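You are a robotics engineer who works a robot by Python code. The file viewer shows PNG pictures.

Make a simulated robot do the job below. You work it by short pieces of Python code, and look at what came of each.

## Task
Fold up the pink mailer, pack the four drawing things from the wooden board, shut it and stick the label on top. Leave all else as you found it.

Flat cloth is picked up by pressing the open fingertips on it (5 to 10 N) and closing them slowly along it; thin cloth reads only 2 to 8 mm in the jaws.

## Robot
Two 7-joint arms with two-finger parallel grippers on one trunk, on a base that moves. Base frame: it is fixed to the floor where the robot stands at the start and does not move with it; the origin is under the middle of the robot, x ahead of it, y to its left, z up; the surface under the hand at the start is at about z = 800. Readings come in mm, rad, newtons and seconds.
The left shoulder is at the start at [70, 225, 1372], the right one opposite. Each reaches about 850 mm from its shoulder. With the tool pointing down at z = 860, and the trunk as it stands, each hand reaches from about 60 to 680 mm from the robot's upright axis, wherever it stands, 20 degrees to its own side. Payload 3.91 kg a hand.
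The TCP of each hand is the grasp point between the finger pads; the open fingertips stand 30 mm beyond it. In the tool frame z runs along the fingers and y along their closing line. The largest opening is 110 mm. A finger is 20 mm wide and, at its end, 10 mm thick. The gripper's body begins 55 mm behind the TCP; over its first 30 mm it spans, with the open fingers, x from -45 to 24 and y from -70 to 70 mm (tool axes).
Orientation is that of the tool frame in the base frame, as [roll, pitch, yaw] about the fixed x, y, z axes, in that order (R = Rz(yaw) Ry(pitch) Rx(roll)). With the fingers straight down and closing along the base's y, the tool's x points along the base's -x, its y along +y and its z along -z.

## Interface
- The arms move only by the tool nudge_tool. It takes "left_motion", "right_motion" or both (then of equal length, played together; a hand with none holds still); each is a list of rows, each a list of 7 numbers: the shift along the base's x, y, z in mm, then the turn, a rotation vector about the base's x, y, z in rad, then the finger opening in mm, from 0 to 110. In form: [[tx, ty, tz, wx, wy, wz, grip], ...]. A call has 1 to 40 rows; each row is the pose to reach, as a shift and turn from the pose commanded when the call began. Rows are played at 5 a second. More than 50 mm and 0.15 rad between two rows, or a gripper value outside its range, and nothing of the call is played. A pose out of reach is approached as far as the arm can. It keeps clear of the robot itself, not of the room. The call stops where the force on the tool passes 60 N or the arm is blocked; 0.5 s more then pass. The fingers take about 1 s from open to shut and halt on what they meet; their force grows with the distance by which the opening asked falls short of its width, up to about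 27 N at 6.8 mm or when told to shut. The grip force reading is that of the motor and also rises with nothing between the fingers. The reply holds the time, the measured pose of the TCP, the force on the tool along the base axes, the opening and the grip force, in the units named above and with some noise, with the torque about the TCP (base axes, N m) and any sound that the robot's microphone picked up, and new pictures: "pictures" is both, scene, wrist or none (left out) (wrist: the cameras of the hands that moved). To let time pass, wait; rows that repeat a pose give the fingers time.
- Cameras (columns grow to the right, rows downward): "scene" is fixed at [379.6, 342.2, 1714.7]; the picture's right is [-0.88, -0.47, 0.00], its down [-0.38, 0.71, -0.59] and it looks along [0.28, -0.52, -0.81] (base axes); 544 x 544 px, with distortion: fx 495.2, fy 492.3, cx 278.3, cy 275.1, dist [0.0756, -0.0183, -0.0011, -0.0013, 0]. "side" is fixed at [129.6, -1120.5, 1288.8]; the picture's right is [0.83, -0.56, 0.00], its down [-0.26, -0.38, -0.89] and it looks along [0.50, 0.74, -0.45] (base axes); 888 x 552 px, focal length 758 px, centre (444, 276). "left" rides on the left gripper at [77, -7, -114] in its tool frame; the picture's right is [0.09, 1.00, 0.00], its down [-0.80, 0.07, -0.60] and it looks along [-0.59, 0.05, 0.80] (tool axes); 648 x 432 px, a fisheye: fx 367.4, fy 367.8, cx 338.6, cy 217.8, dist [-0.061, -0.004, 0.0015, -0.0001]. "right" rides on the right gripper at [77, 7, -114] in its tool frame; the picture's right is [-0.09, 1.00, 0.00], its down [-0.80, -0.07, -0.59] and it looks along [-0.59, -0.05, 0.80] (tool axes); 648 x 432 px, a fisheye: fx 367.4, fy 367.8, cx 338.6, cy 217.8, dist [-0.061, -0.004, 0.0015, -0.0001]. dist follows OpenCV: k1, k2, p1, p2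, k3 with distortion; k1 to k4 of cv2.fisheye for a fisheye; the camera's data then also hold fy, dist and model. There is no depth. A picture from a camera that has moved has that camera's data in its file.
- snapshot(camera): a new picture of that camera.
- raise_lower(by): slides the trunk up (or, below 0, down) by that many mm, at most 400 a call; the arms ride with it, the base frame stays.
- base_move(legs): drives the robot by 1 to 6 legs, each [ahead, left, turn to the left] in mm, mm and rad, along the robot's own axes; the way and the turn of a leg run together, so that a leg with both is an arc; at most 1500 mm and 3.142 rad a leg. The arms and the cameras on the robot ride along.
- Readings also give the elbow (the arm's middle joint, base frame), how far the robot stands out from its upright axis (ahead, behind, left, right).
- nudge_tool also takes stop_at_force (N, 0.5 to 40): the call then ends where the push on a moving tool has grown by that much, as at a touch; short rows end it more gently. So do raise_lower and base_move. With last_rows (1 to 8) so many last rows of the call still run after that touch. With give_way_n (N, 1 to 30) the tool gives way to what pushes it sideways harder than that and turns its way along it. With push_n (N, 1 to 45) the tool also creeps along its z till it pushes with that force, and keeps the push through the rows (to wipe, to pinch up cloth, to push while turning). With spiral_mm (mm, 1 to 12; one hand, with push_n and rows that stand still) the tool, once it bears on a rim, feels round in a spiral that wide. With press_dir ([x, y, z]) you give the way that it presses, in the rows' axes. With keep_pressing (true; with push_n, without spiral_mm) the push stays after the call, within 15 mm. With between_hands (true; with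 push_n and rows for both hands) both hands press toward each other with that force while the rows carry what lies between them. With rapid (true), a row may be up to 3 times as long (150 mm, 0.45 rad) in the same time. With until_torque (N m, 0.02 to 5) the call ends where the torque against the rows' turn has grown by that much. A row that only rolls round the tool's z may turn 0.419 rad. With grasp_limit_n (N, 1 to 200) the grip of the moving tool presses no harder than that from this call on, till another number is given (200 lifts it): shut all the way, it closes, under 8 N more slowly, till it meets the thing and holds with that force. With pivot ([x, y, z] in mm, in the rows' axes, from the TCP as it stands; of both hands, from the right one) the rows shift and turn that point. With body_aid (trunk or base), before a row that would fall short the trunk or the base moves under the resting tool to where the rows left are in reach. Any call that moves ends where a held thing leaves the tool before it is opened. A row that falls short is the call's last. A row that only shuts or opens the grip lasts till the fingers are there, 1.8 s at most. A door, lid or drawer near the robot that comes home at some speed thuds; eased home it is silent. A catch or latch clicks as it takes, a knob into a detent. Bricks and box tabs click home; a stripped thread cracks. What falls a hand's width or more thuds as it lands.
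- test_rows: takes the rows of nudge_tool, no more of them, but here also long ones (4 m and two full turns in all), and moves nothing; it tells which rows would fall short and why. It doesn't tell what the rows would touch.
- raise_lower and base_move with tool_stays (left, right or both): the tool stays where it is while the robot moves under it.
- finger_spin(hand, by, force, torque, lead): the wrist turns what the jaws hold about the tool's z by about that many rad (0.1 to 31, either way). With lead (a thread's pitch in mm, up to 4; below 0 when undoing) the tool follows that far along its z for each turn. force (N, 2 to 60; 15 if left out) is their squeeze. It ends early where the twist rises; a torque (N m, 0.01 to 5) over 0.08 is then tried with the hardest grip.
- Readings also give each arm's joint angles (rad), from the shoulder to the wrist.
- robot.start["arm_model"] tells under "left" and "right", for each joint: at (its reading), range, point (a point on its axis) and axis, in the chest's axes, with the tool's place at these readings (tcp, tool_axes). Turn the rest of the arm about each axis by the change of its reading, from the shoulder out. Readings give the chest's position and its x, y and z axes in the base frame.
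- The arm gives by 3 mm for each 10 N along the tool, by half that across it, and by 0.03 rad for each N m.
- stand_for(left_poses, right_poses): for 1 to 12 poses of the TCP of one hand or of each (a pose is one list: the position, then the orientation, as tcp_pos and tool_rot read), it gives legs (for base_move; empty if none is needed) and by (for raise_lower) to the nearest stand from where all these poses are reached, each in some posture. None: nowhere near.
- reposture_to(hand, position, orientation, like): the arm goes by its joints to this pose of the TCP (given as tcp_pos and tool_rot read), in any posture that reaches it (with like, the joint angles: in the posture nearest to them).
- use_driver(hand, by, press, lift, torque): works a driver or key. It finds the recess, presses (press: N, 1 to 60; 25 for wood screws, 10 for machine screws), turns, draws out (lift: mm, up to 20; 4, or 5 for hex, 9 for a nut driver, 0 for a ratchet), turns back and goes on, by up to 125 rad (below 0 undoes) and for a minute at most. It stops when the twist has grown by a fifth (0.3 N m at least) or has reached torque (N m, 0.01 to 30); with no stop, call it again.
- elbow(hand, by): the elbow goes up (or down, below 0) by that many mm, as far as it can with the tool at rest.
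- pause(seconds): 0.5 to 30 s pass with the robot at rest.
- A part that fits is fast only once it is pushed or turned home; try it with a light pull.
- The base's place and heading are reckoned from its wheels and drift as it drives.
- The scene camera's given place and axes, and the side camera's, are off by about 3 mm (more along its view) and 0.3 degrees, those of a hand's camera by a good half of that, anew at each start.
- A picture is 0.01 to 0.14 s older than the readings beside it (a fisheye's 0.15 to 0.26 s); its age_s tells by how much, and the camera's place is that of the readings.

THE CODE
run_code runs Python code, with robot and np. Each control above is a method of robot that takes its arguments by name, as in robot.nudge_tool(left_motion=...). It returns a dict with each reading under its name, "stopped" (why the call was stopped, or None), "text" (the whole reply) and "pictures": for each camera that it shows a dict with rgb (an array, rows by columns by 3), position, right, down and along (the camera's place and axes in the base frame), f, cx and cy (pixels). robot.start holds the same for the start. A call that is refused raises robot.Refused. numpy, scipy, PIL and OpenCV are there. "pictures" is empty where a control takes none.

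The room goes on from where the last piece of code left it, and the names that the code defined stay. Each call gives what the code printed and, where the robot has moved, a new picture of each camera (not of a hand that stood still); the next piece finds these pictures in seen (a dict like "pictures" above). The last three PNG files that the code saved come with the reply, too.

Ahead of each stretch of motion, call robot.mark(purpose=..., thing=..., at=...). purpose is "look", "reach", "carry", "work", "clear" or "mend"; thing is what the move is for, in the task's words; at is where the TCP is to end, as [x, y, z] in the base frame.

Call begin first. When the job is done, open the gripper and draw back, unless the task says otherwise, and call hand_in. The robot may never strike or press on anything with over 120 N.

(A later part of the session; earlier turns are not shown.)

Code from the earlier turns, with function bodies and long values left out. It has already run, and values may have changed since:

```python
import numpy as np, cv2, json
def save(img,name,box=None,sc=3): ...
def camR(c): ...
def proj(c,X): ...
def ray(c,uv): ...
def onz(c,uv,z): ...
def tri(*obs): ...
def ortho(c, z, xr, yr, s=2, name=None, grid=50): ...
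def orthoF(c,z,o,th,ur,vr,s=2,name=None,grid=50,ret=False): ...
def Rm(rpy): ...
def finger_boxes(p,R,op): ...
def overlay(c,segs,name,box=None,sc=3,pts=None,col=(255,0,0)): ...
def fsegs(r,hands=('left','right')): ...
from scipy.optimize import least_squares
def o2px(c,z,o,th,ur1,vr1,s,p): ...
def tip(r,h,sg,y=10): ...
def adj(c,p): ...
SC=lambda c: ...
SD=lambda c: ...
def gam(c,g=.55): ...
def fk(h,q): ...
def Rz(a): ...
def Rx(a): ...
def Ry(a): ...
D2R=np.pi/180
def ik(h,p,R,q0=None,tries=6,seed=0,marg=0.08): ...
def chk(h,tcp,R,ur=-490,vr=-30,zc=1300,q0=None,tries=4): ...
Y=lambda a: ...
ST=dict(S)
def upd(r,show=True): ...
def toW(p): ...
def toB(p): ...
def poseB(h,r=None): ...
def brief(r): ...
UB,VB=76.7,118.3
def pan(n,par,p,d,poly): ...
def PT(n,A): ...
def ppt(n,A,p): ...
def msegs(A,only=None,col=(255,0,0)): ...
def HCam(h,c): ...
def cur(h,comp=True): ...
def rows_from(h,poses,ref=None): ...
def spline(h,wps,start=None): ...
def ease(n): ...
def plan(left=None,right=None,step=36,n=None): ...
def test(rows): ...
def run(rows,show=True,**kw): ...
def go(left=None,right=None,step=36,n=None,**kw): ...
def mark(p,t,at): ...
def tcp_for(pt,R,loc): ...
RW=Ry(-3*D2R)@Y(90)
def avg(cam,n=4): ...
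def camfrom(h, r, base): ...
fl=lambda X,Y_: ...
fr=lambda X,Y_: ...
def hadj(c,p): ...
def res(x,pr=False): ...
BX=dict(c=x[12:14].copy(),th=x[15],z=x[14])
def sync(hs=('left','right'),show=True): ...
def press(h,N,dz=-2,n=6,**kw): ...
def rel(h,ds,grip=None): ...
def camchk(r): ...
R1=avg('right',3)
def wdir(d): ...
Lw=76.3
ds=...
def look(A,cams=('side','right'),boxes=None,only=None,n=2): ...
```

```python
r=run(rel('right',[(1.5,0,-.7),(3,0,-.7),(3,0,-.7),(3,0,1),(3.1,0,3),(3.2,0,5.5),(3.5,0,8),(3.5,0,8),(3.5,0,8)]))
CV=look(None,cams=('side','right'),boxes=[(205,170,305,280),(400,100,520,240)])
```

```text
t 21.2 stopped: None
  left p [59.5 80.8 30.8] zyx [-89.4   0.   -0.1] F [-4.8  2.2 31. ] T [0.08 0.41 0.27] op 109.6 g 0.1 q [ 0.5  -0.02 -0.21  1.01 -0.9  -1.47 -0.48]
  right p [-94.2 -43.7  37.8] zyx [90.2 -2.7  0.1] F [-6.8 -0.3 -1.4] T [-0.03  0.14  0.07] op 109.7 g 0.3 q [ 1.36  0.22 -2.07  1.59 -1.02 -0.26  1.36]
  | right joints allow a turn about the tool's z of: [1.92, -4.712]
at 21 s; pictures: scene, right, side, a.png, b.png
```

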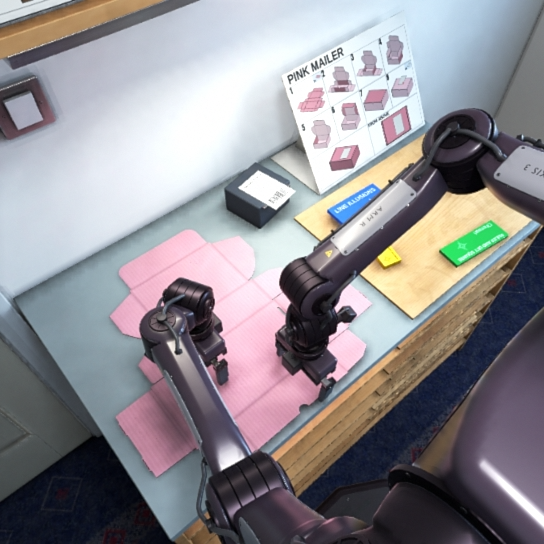

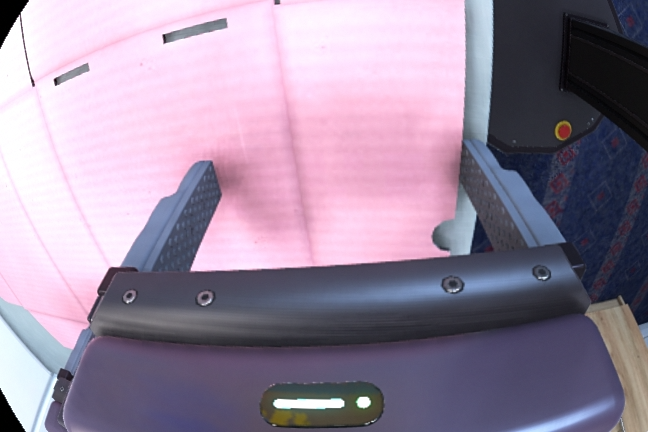

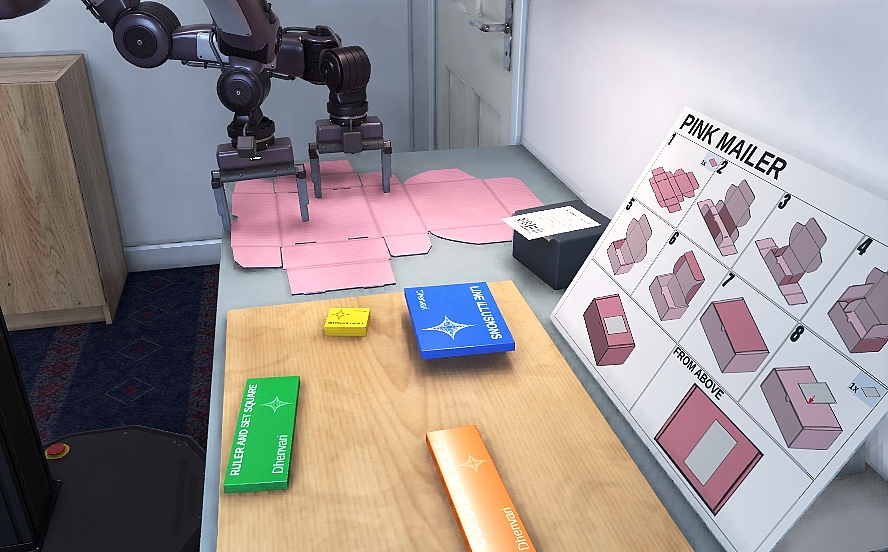

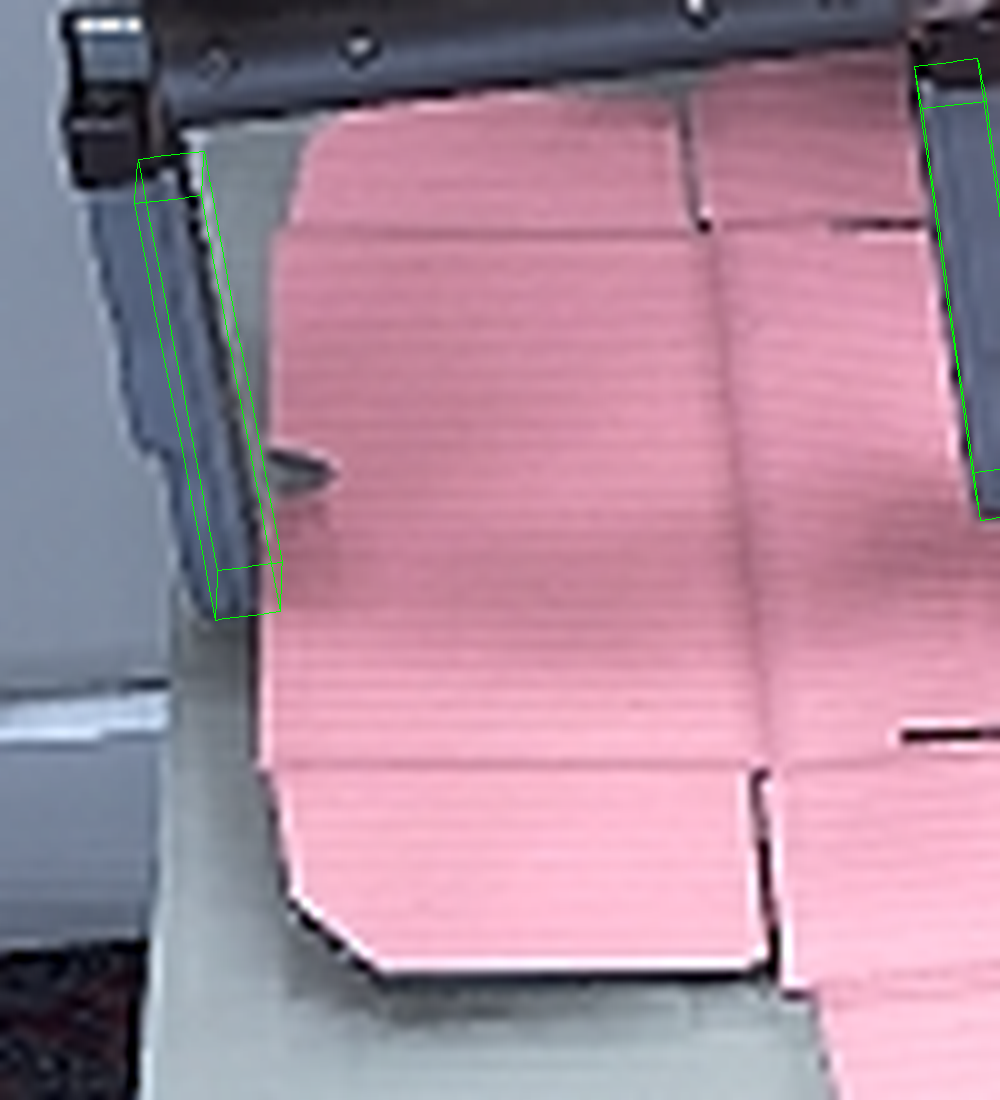

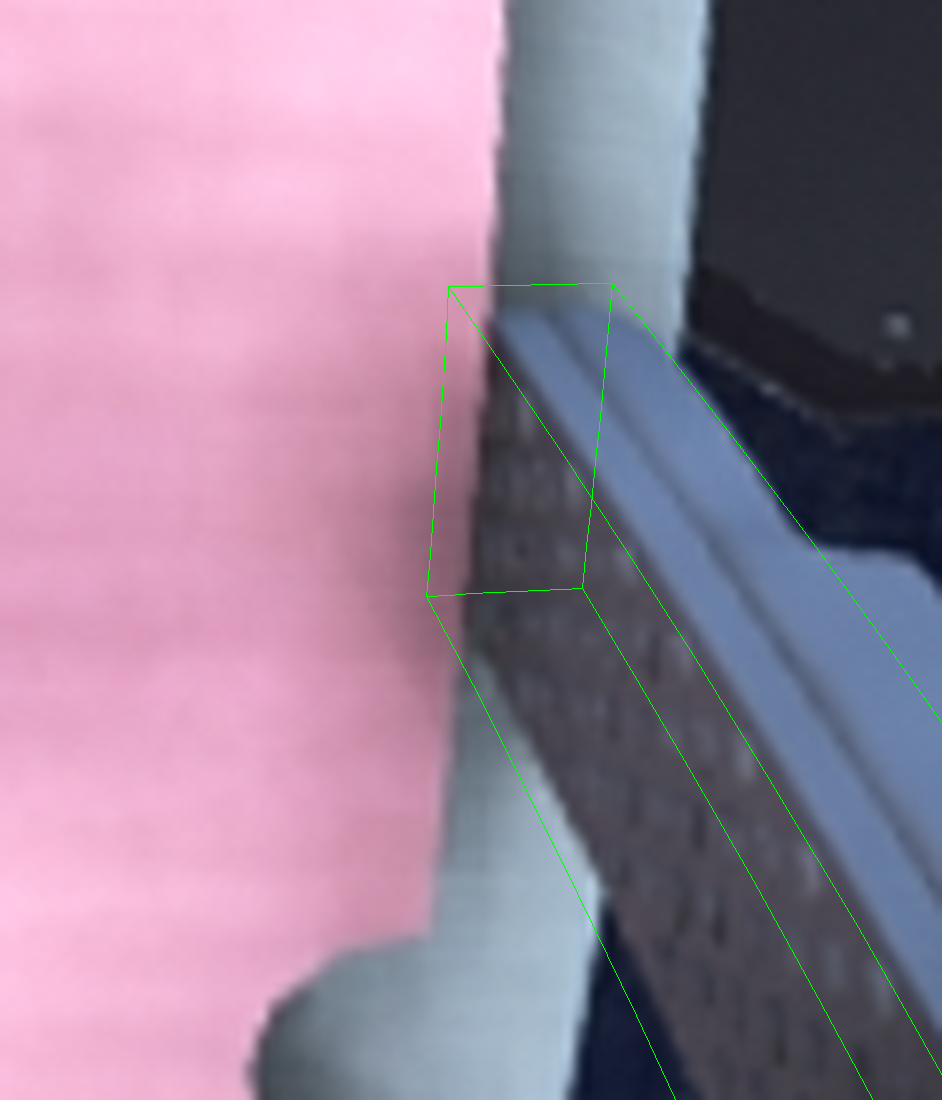

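```python
def arcF(f0,p0,fs,ps,L=76.3):
    out=[]
    for f,p in zip(fs,ps):
        a,b=f0*D2R,f*D2R
        out.append((L*(np.cos(a)-np.cos(b))+p*np.cos(b)-p0*np.cos(a),0,L*(np.sin(b)-np.sin(a))-p*np.sin(b)+p0*np.sin(a)))
    return out
r=run(rel('right',arcF(6,2.5,[7,11,17,24,31,38,43,45,45,45],[3.5,4,4,4,4,4,4,4,4,4])))
CV=look({'F':45},cams=('side','right'),boxes=[(205,130,365,290),None],only=['F','eFL','eFR','base'])
```

```text
t 23.9 stopped: None
  left p [60.  80.8 30.8] zyx [-89.4  -0.    0. ] F [-5.6  0.9 32.6] T [0.07 0.4  0.29] op 109.6 g 0.0 q [ 0.5  -0.02 -0.21  1.01 -0.9  -1.47 -0.47]
  right p [-68.3 -43.1  81. ] zyx [89.9 -3.1  0.2] F [ 0.  -0.1  0.4] T [-0.01  0.02  0.01] op 109.7 g 0.1 q [ 1.44  0.25 -2.    1.62 -1.1  -0.2   1.36]
  | right joints allow a turn about the tool's z of: [1.745, -4.712]
at 24 s; pictures: scene, right, side, a.png, b.png
```

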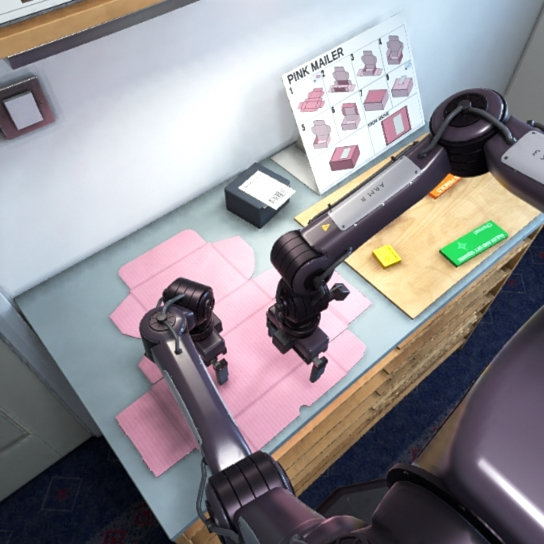

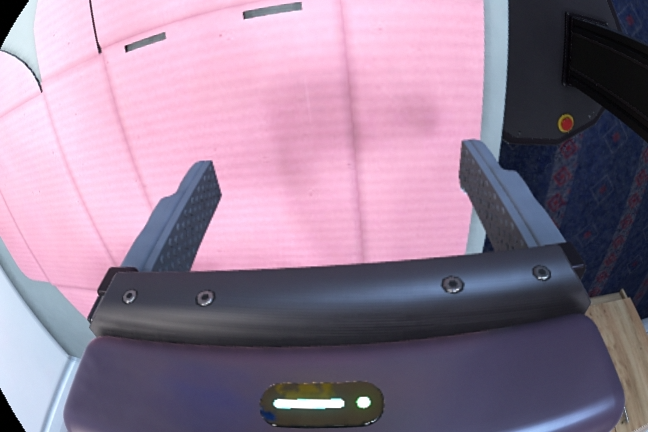

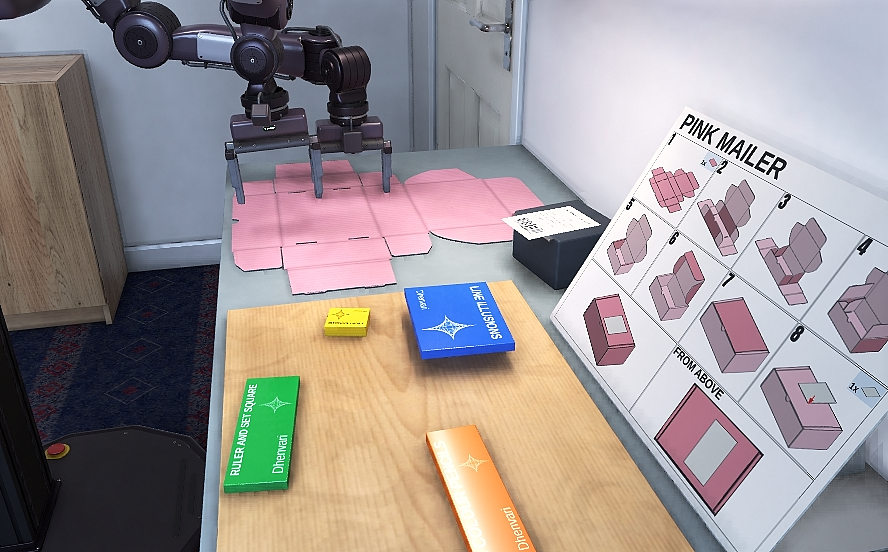

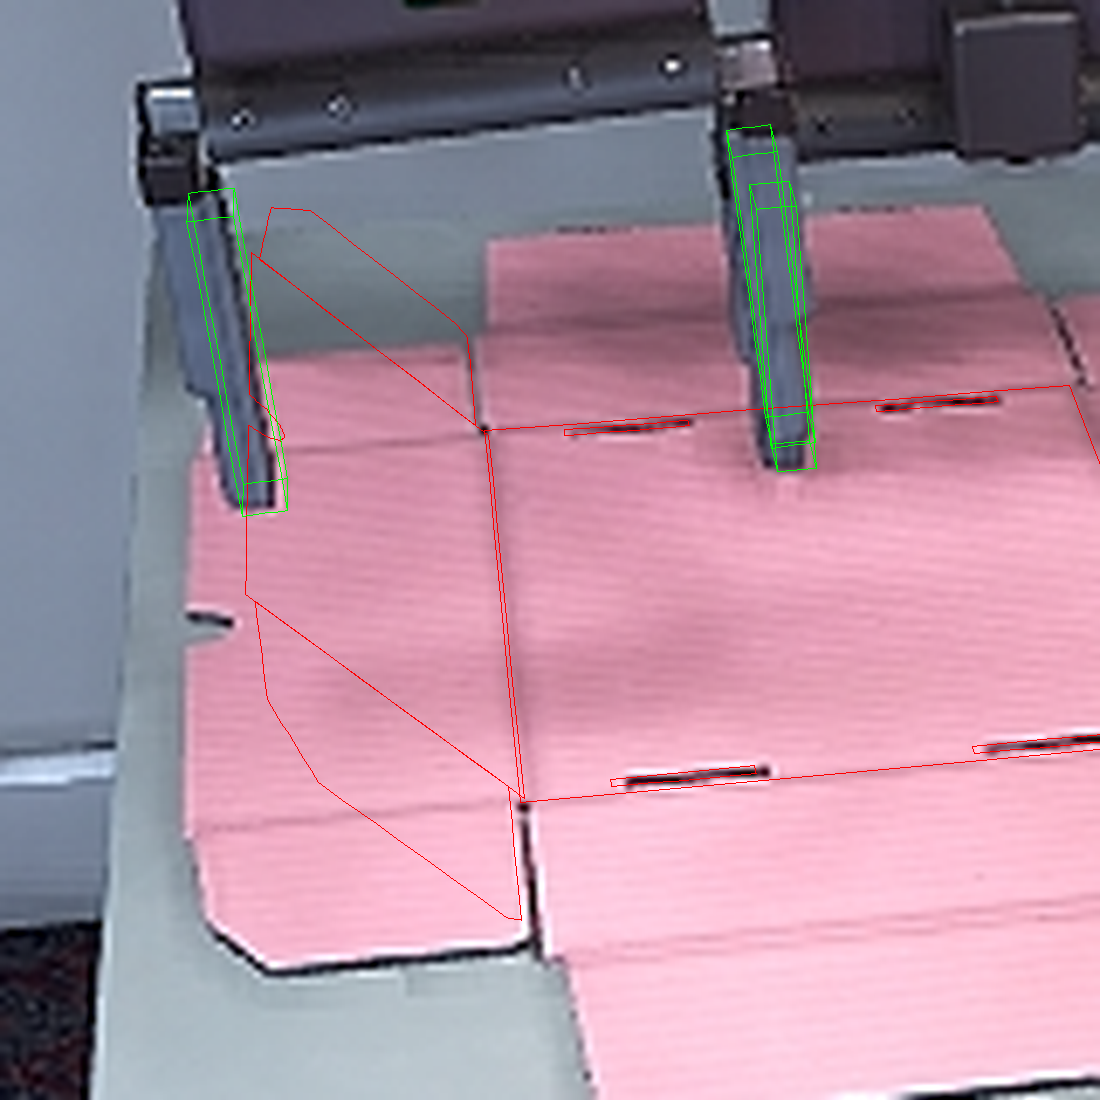

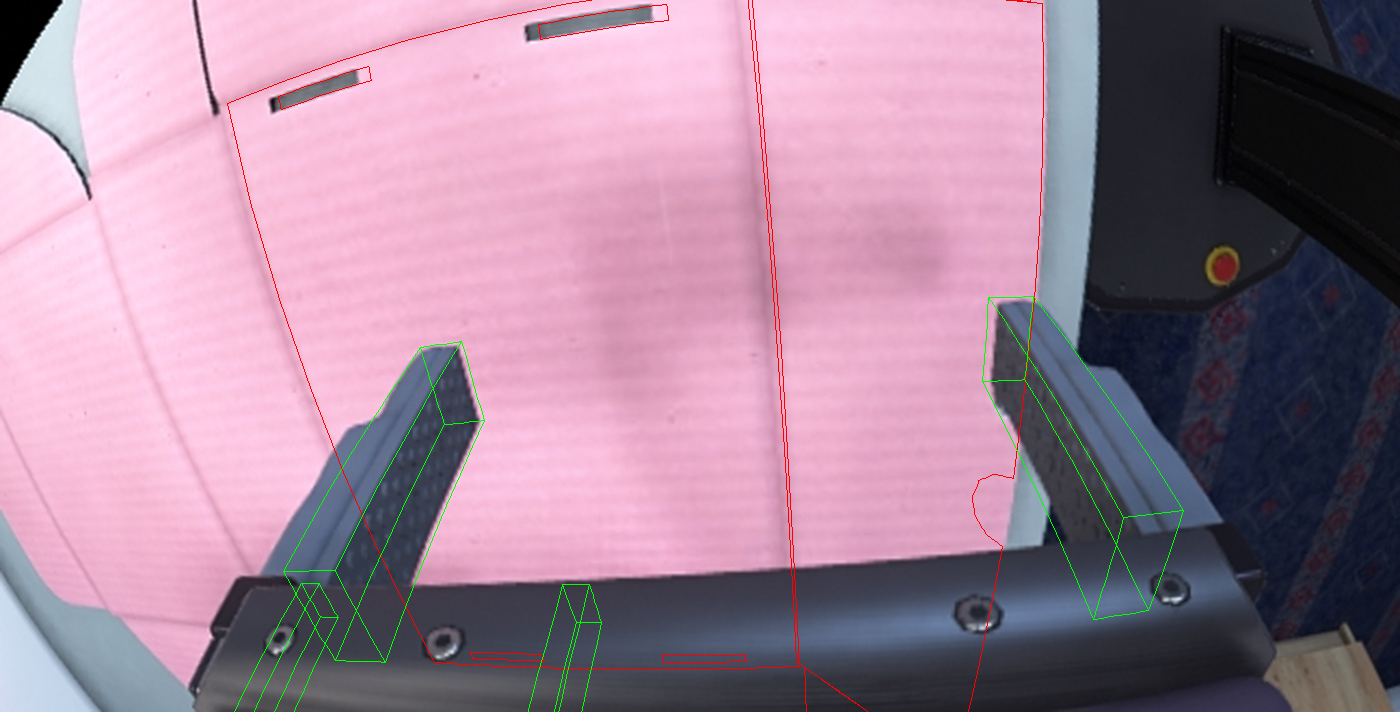

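```python
mark('mend','pink mailer, draw its front wall over the table edge',(5,81,30))
r=run(rel('left',[(u,0,0) for u in (0,-1,-5,-13,-23,-33,-43,-51,-56,-57,-57)]),push_n=14,keep_pressing=True)
CV=look({},cams=('side','right','left'),boxes=[(170,130,520,310),None,None])
```

```text
t 26.4 stopped: None
  left p [ 2.8 82.  31.1] zyx [-90.   -0.   -0.2] F [ 4.9  0.6 14.6] T [ 0.03  0.18 -0.05] op 109.1 g 0.1 q [ 0.28 -0.06 -0.14  1.3  -1.01 -1.59 -0.42]
  right p [-66.2 -41.8  79.9] zyx [89.9 -3.   0.2] F [ 0.9  0.2 -0.6] T [-0.02  0.01  0.01] op 109.7 g 0.0 q [ 1.44  0.25 -2.    1.62 -1.1  -0.2   1.36]
  | left joints allow a turn about the tool's z of: [3.491, -4.014]
at 26 s; pictures: scene, left, side, a.png, b.png, c.png
```

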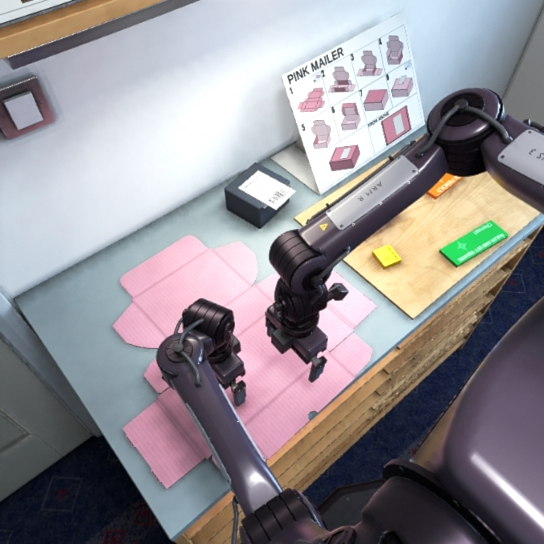

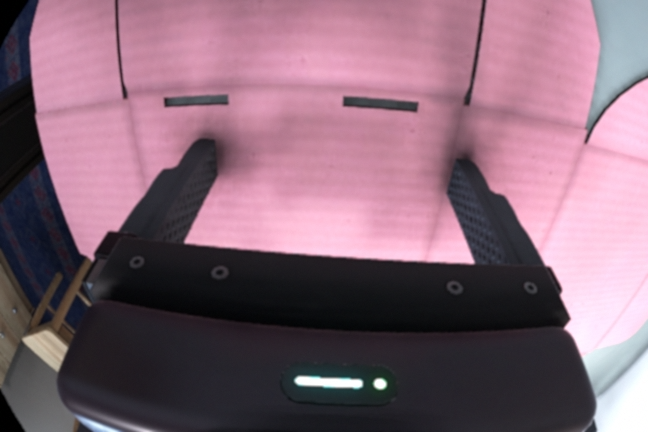

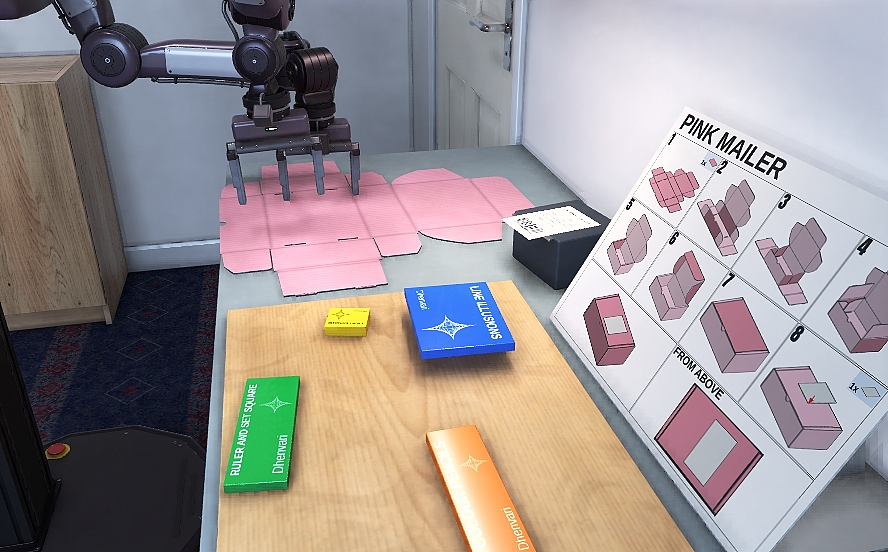

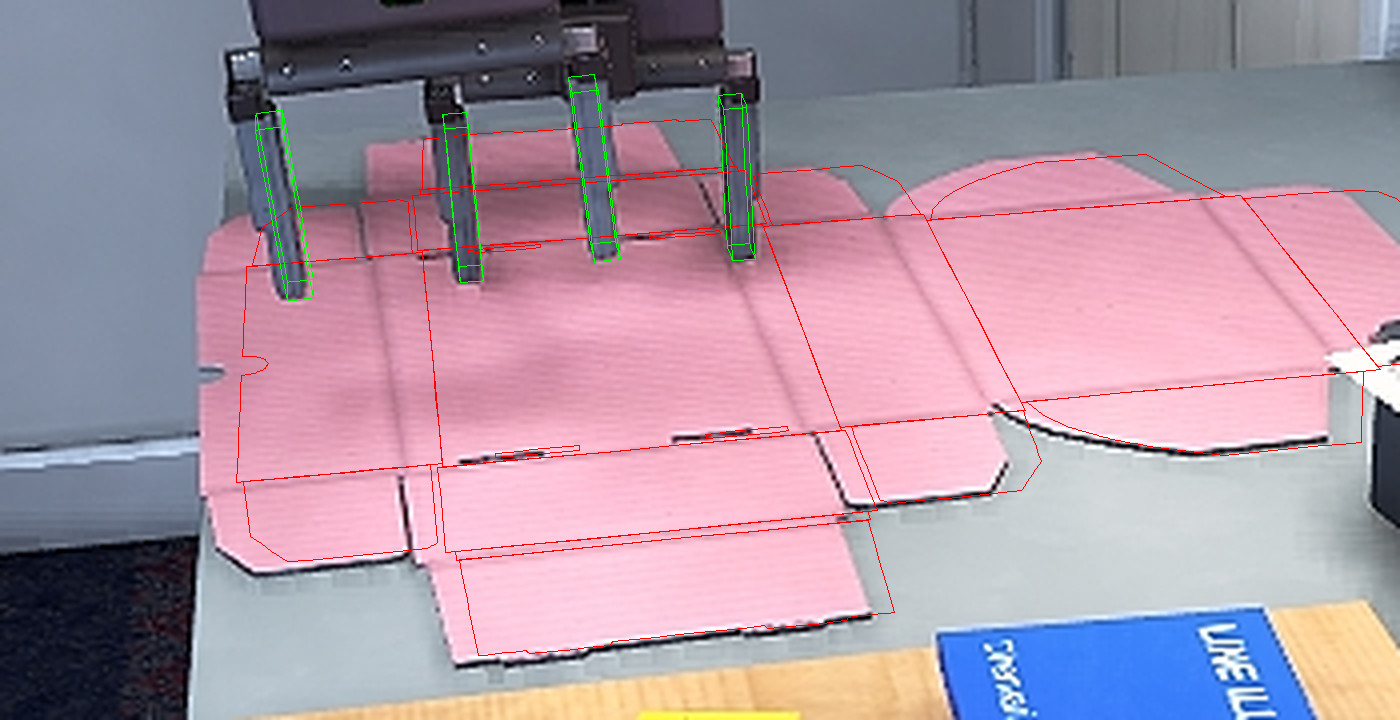

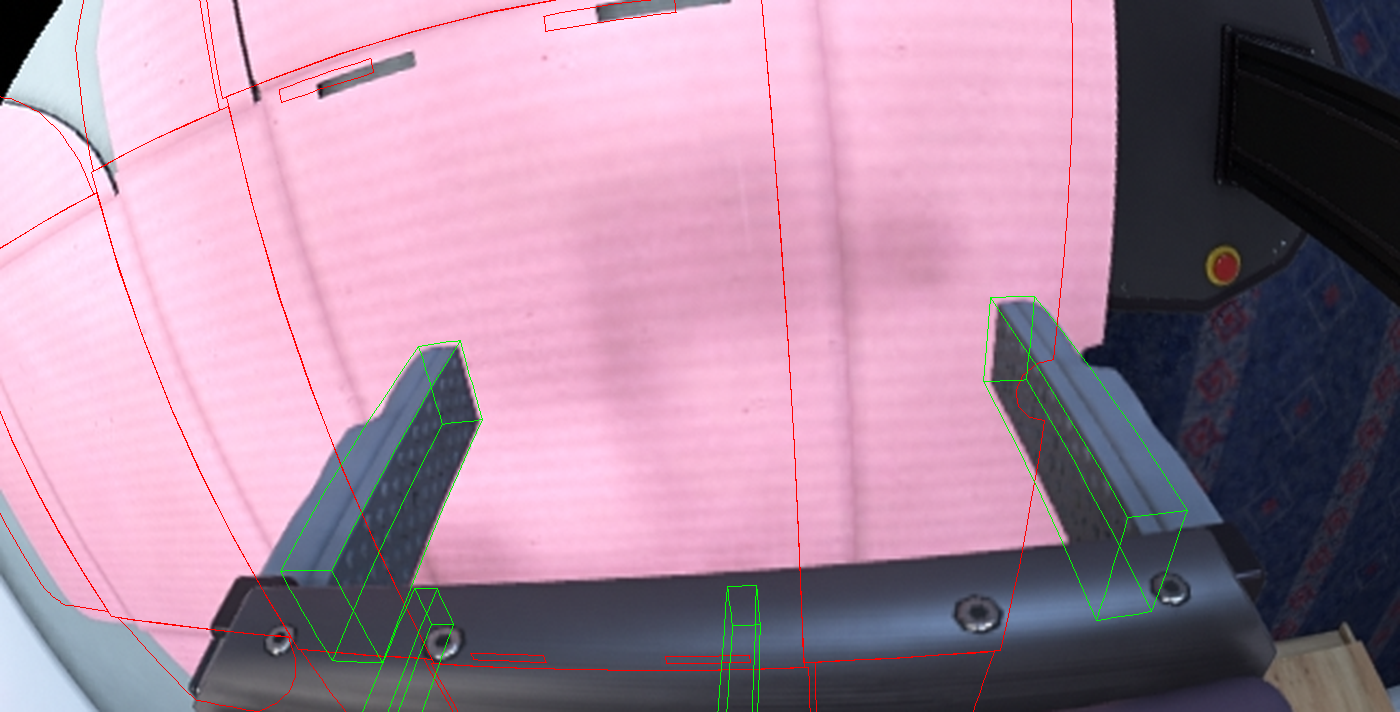

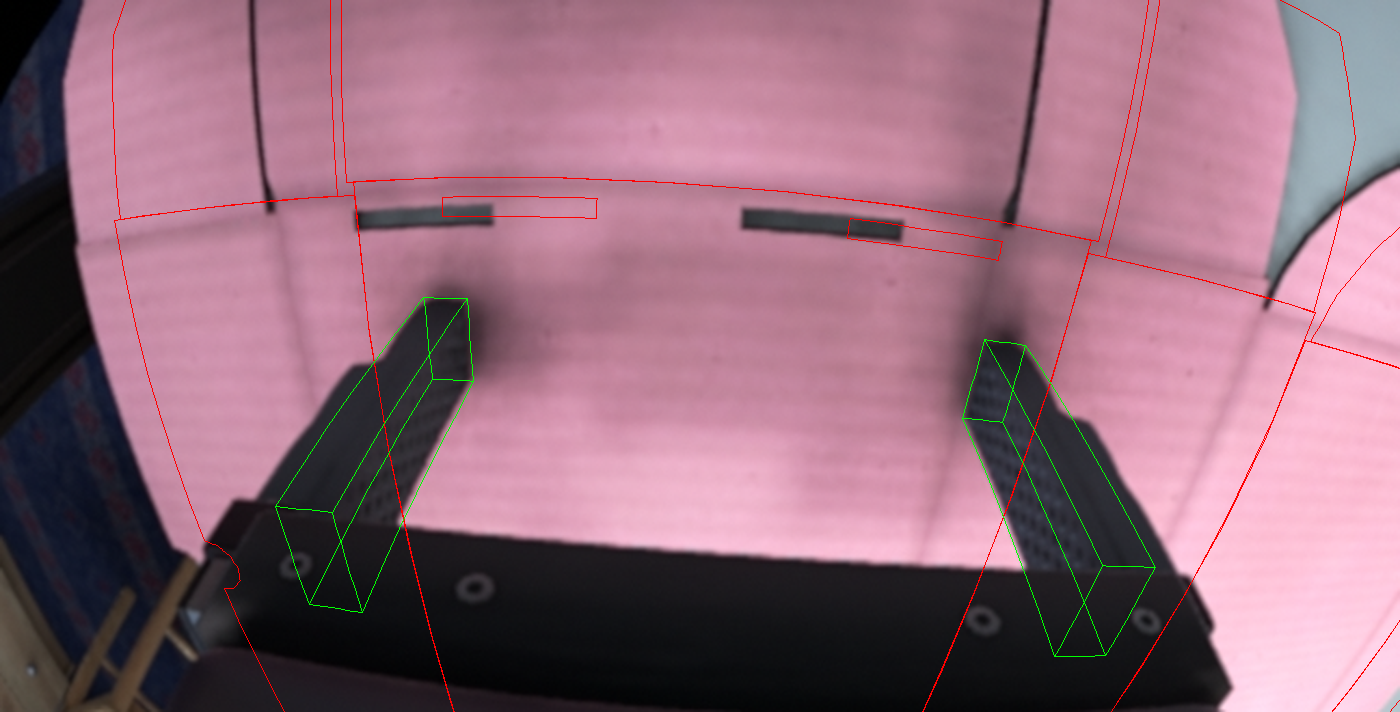

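```python
def upx(X,Y_,box): 
    sc=min(1400/(box[2]-box[0]),1100/(box[3]-box[1])); return (X/sc+box[0]-.5,Y_/sc+box[1]-.5)
def fitbox(obs,A0=None,free=(),apply=True,pose=True):
    A0=dict(A0 or {}); W=Rz(BX['th']); c=np.r_[BX['c'],BX['z']]
    def f(x):
        A=dict(A0); A.update(dict(zip(free,x[3:]))); r=[]
        for cam,uv,n,p in obs:
            q=ppt(n,A,np.r_[p,0][:3])@Rz(x[2]*D2R).T+[x[0],x[1],0]; e=proj(cam,q@W.T+c)[0]-uv
            dist=np.linalg.norm(q@W.T+c-cam['position']); r+=list(e/max(0.8,1.0*cam['f']/dist))
        return np.r_[r,x[:3]/(100 if pose else .02)]
    s=least_squares(f,np.r_[0,0,0,[A0.get(k,0) for k in free]],loss='soft_l1',f_scale=2); x=s.x
    print('shift',x[:3].round(2),dict(zip(free,x[3:].round(1))),'res',s.fun[:-3].round(1))
    if apply and pose: BX['c']=toW([x[0],x[1],0])[:2]; BX['th']+=x[2]*D2R
    A0.update(dict(zip(free,x[3:]))); return A0
TF=dict(BX)  # table-fixed copy of the first frame
WB=(0,0,648,330); sb=(170,130,520,310)
ob=[(CV['left'],upx(425,218,WB),'base',(-40.5,112.1)),(CV['left'],upx(822,225,WB),'base',(40.5,112.1)),(CV['left'],upx(1011,226,WB),'base',(78.8,115.2)),(CV['left'],upx(271,212,WB),'base',(-78.8,115.2)),(CV['left'],upx(1267,308,WB),'base',(151.5,107)),
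(CV['right'],upx(367,75,WB),'base',(40.5,-112.1)),(CV['right'],upx(258,101,WB),'base',(78.8,-115.2)),(CV['right'],upx(117,194,WB),'base',(151.5,-107)),(CV['right'],upx(1104,343,WB),'base',(-153,-10.5)),
(CV['side'],upx(501,458,sb),'base',(-40.5,-112.1)),(CV['side'],upx(712,435,sb),'base',(40.5,-112.1)),(CV['side'],upx(203,494,sb),'base',(-153,-115.2)),(CV['side'],upx(454,660,sb),'base',(-71,-274.5)),(CV['side'],upx(870,612,sb),'base',(71,-274.5))]
fitbox(ob); print(BX)
scn_=SC(avg('scene'))
orthoF(scn_,BX['z']-2.6,BX['c'],BX['th'],(-200,-100),(-330,330),2.3,'a.png',grid=10)
orthoF(CV['side'],BX['z']-2.6,BX['c'],BX['th'],(-200,-100),(-330,330),2.3,'b.png',grid=10)
orthoF(HCam('right',R1),BX['z']-2.6,BX['c'],BX['th'],(-170,-110),(-130,20),8,'c.png',grid=10)
```

```text
shift [-16.92  -0.27   1.87] {} res [-0.5 -0.7  0.8 -0.7  0.4  0.5 -0.1  0.3 -1.2  0.7 -0.7 -0.8 -0.3  0.5  1.   0.3  0.7  0.1  0.6 -0.5  0.3 -0.2 -0.9 -0.8  0.2  0.5  0.1 -0. ]
{'c': array([616.32, -26.19]), 'th': np.float64(-0.3413358163911488), 'z': np.float64(802.0312919864194)}
at 26 s; pictures: a.png, b.png, c.png
```

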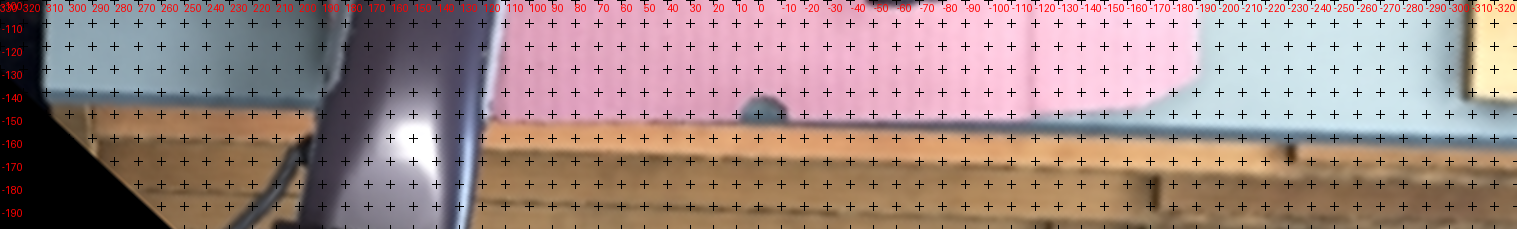

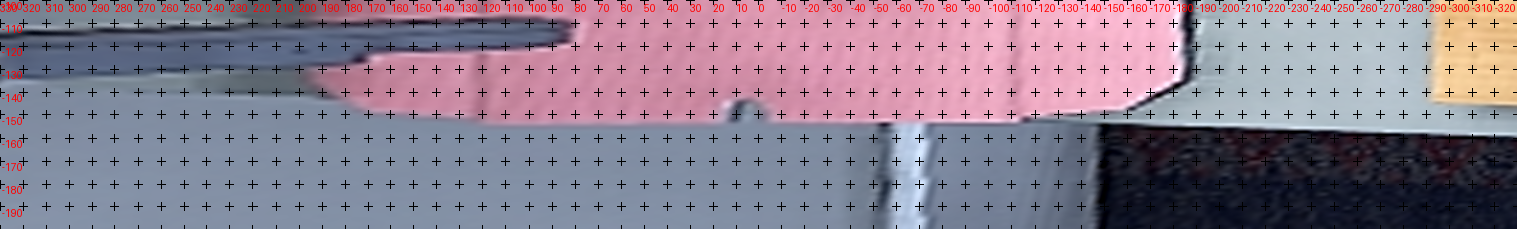

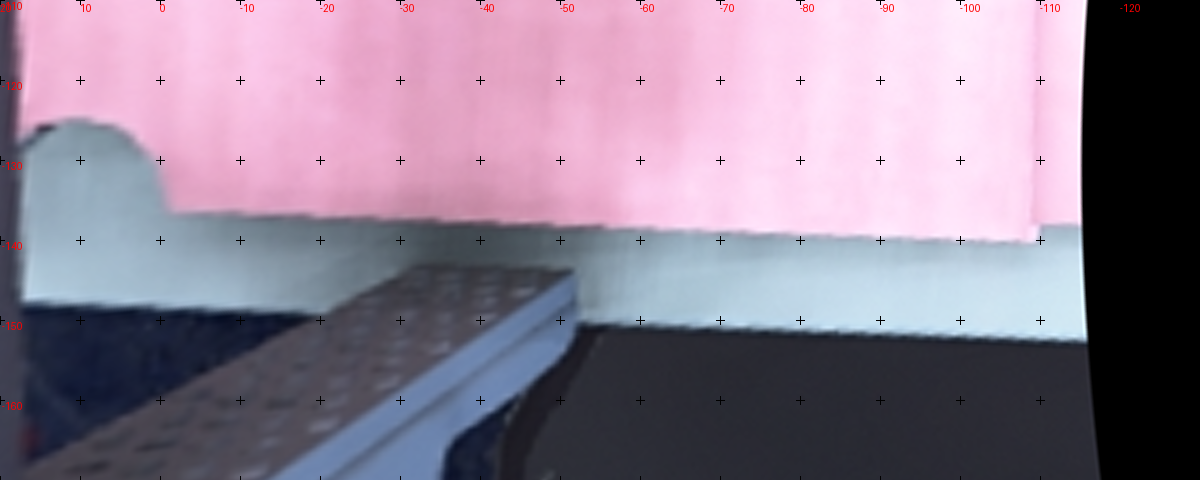

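```python
def cornerF(f,rad=76.3,off=-1.5):
    a=f*D2R; return np.array([-UB-rad*np.cos(a)+off*np.sin(a),0,-1.1+rad*np.sin(a)+off*np.cos(a)])
HO={'left':55.5,'right':56.0}
def padF(f,al,pre=0,d=12,v=-35,rad=76.3):
    R=Ry(-al*D2R)@Y(90); return (tcp_for(cornerF(f,rad)+[0,v,0],R,(0,HO['right']+pre,30-d)),R,110)
p1=padF(0,3,-5); 
rowsA=plan(right=[(p1[0]+[4,0,36],p1[1]),(p1[0]+[0,0,14],p1[1]),(p1[0],p1[1])],step=22)
seq=[padF(0,3,-1),padF(0,3,2),padF(1,3,2.5),padF(4,4,2.8),padF(8,6,3),padF(13,11,3),padF(19,17,3),padF(25,22,2.5),padF(30,24,2),padF(31,24,2),padF(31,24,2),padF(31,24,2)]
rows={'right_motion':rowsA['right_motion']+rows_from('right',seq+[padF(45,22,1),padF(60,14,0),padF(75,6,0),padF(90,0,0),padF(100,0,0,0,rad=62),padF(110,0,0,0,rad=62)])}
r=test(rows)
mark('work','pink mailer, hold its floor down',poseB('left')[0])
r=press('left',38,dz=-2,n=4,show=False)
mark('reach','pink mailer, front wall',p1[0])
r=run(plan(right=[(p1[0]+[4,0,36],p1[1]),(p1[0]+[0,0,14],p1[1]),(p1[0],p1[1])],step=22))
CV=look({},cams=('side','right'),boxes=[(190,160,310,290),(360,60,560,270)],only=['F','eFL','eFR','base'])
```

```text
every row is in reach
t 29.0 stopped: None
  left p [22.3 81.5 30.9] zyx [-91.9  -0.1   0.1] F [ 2.1  3.4 37.4] T [ 0.15  0.54 -0.01] op 109.1 g 0.1 q [ 0.3  -0.04 -0.15  1.26 -1.   -1.57 -0.42]
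  right p [-101.6  -36.    26.1] zyx [90.  -4.4 -0.1] F [-5.5 -3.2 18.6] T [-0.05 -0.94 -0.13] op 109.5 g 0.1 q [ 1.32  0.21 -2.09  1.63 -1.   -0.35  1.37]
  | right joints allow a turn about the tool's z of: [2.094, -4.712]
at 29 s; pictures: scene, right, side, a.png, b.png
```

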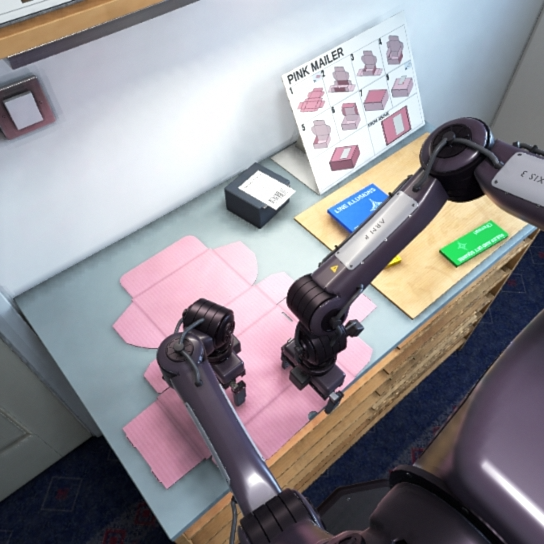

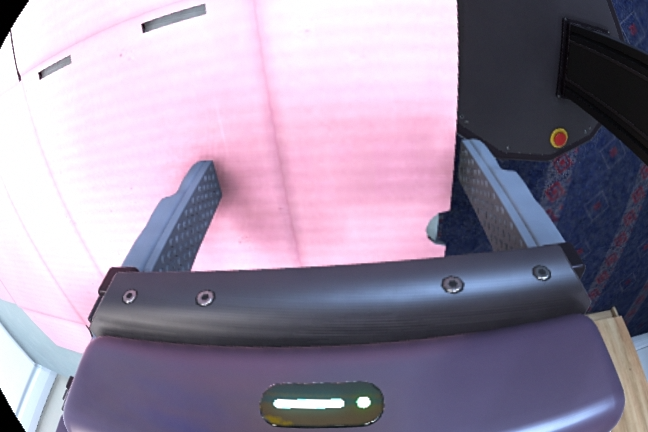

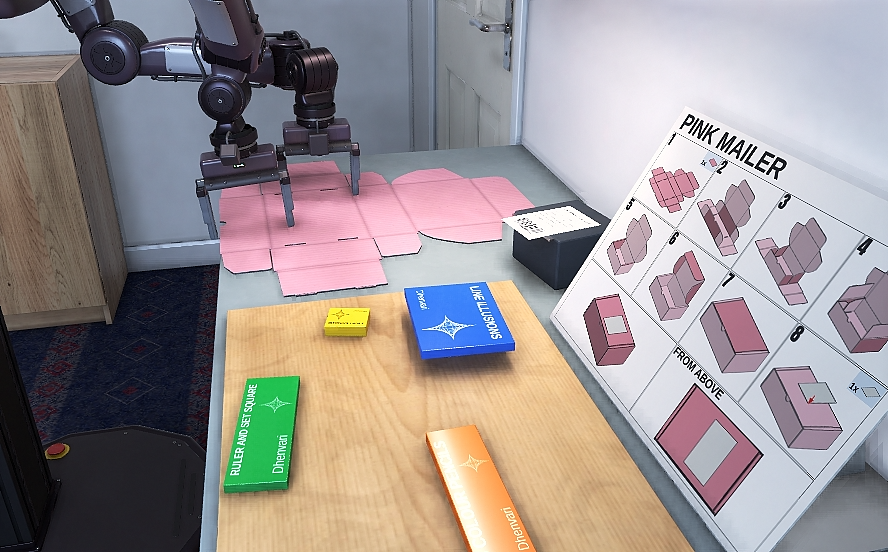

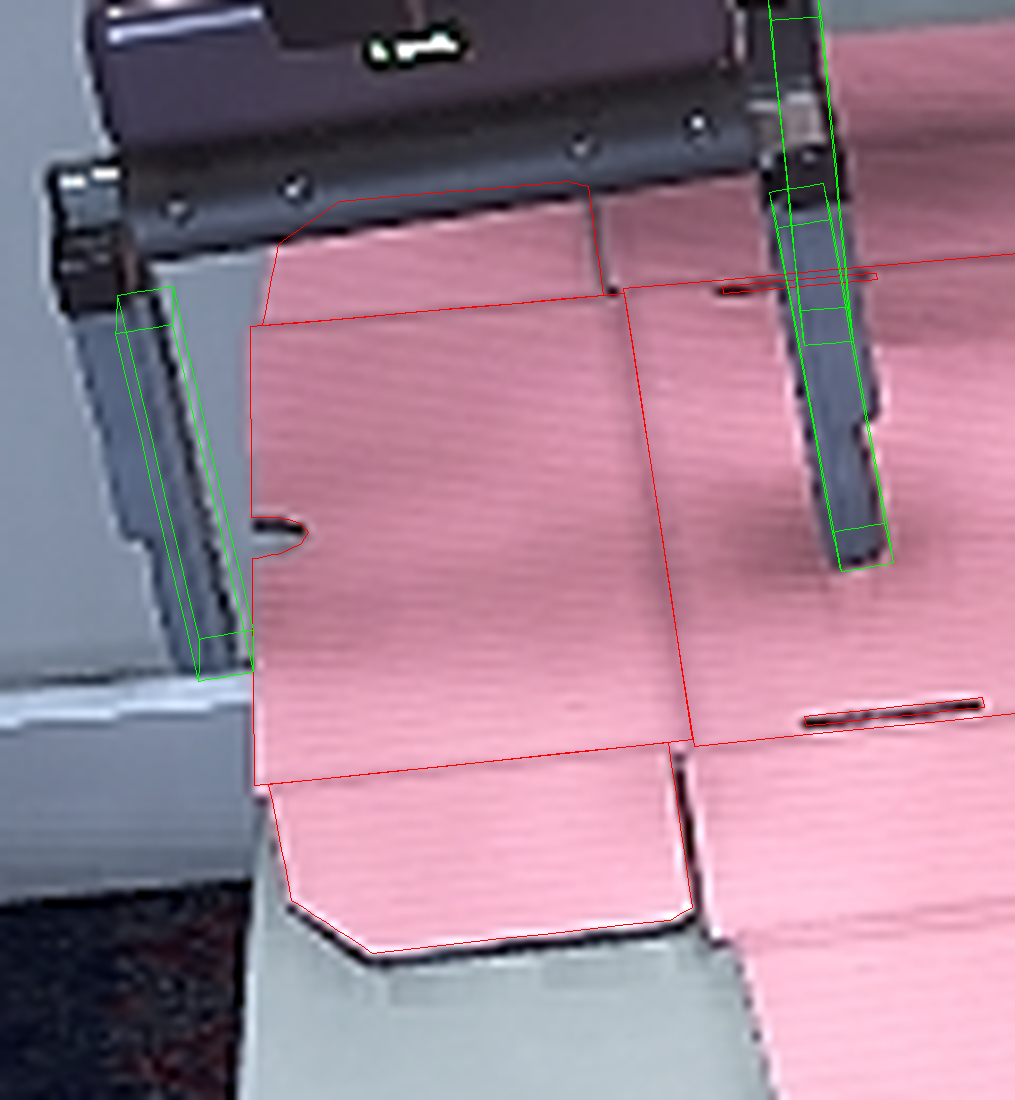

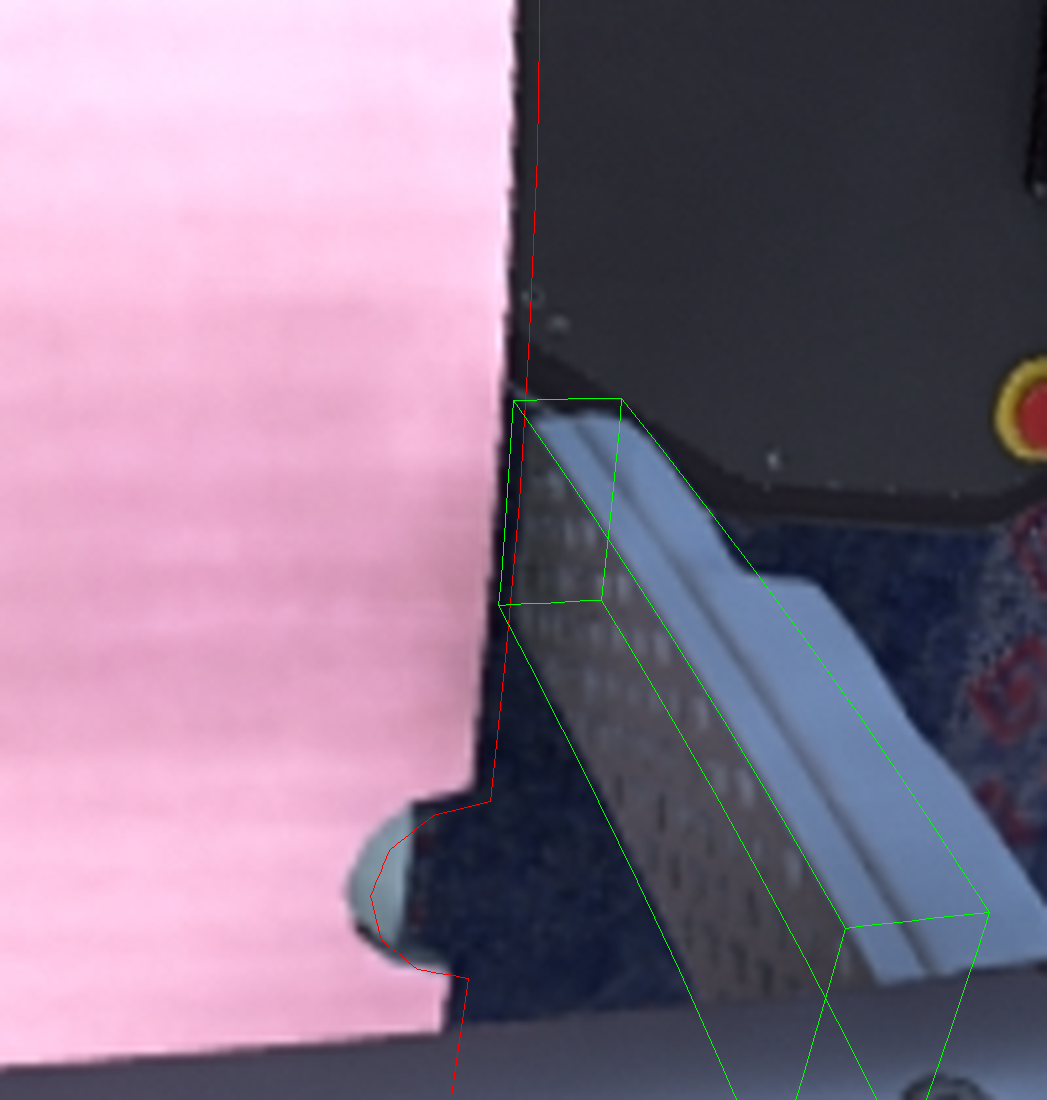

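```python
seq=[padF(f,a,p,10) for f,a,p in [(0,8,-4),(0,8.5,-.5),(0,8.5,2),(1,8.5,2.8),(4,8.5,3),(8,9,3.2),(13,13,3.2),(19,18,3),(25,22,2.5),(30,24,2),(31,24,2),(31,24,2),(31,24,2)]]
mark('work','pink mailer, fold up the front wall',seq[-1][0])
r=run({'right_motion':rows_from('right',seq,ref=p1[:2])}); last=seq[-1]
CV=look({'F':31},cams=('side','right'),boxes=[(160,120,330,290),None],only=['F','eFL','eFR','base'])
```

```text
t 31.6 stopped: None
  left p [22.4 81.6 30.9] zyx [-91.9  -0.   -0. ] F [-1.6  2.3 38.7] T [0.11 0.52 0.02] op 109.1 g 0.2 q [ 0.3  -0.04 -0.15  1.26 -1.   -1.57 -0.41]
  right p [-99.2 -34.8  76.7] zyx [ 90.  -23.6   0. ] F [-3.7 -0.1 -3.4] T [ 0.03 -0.01  0.01] op 110.0 g 0.0 q [ 1.4   0.2  -2.12  1.88 -1.07 -0.74  1.62]
  | right joints allow a turn about the tool's z of: [5.236, -5.061]
at 32 s; pictures: scene, right, side, a.png, b.png
```

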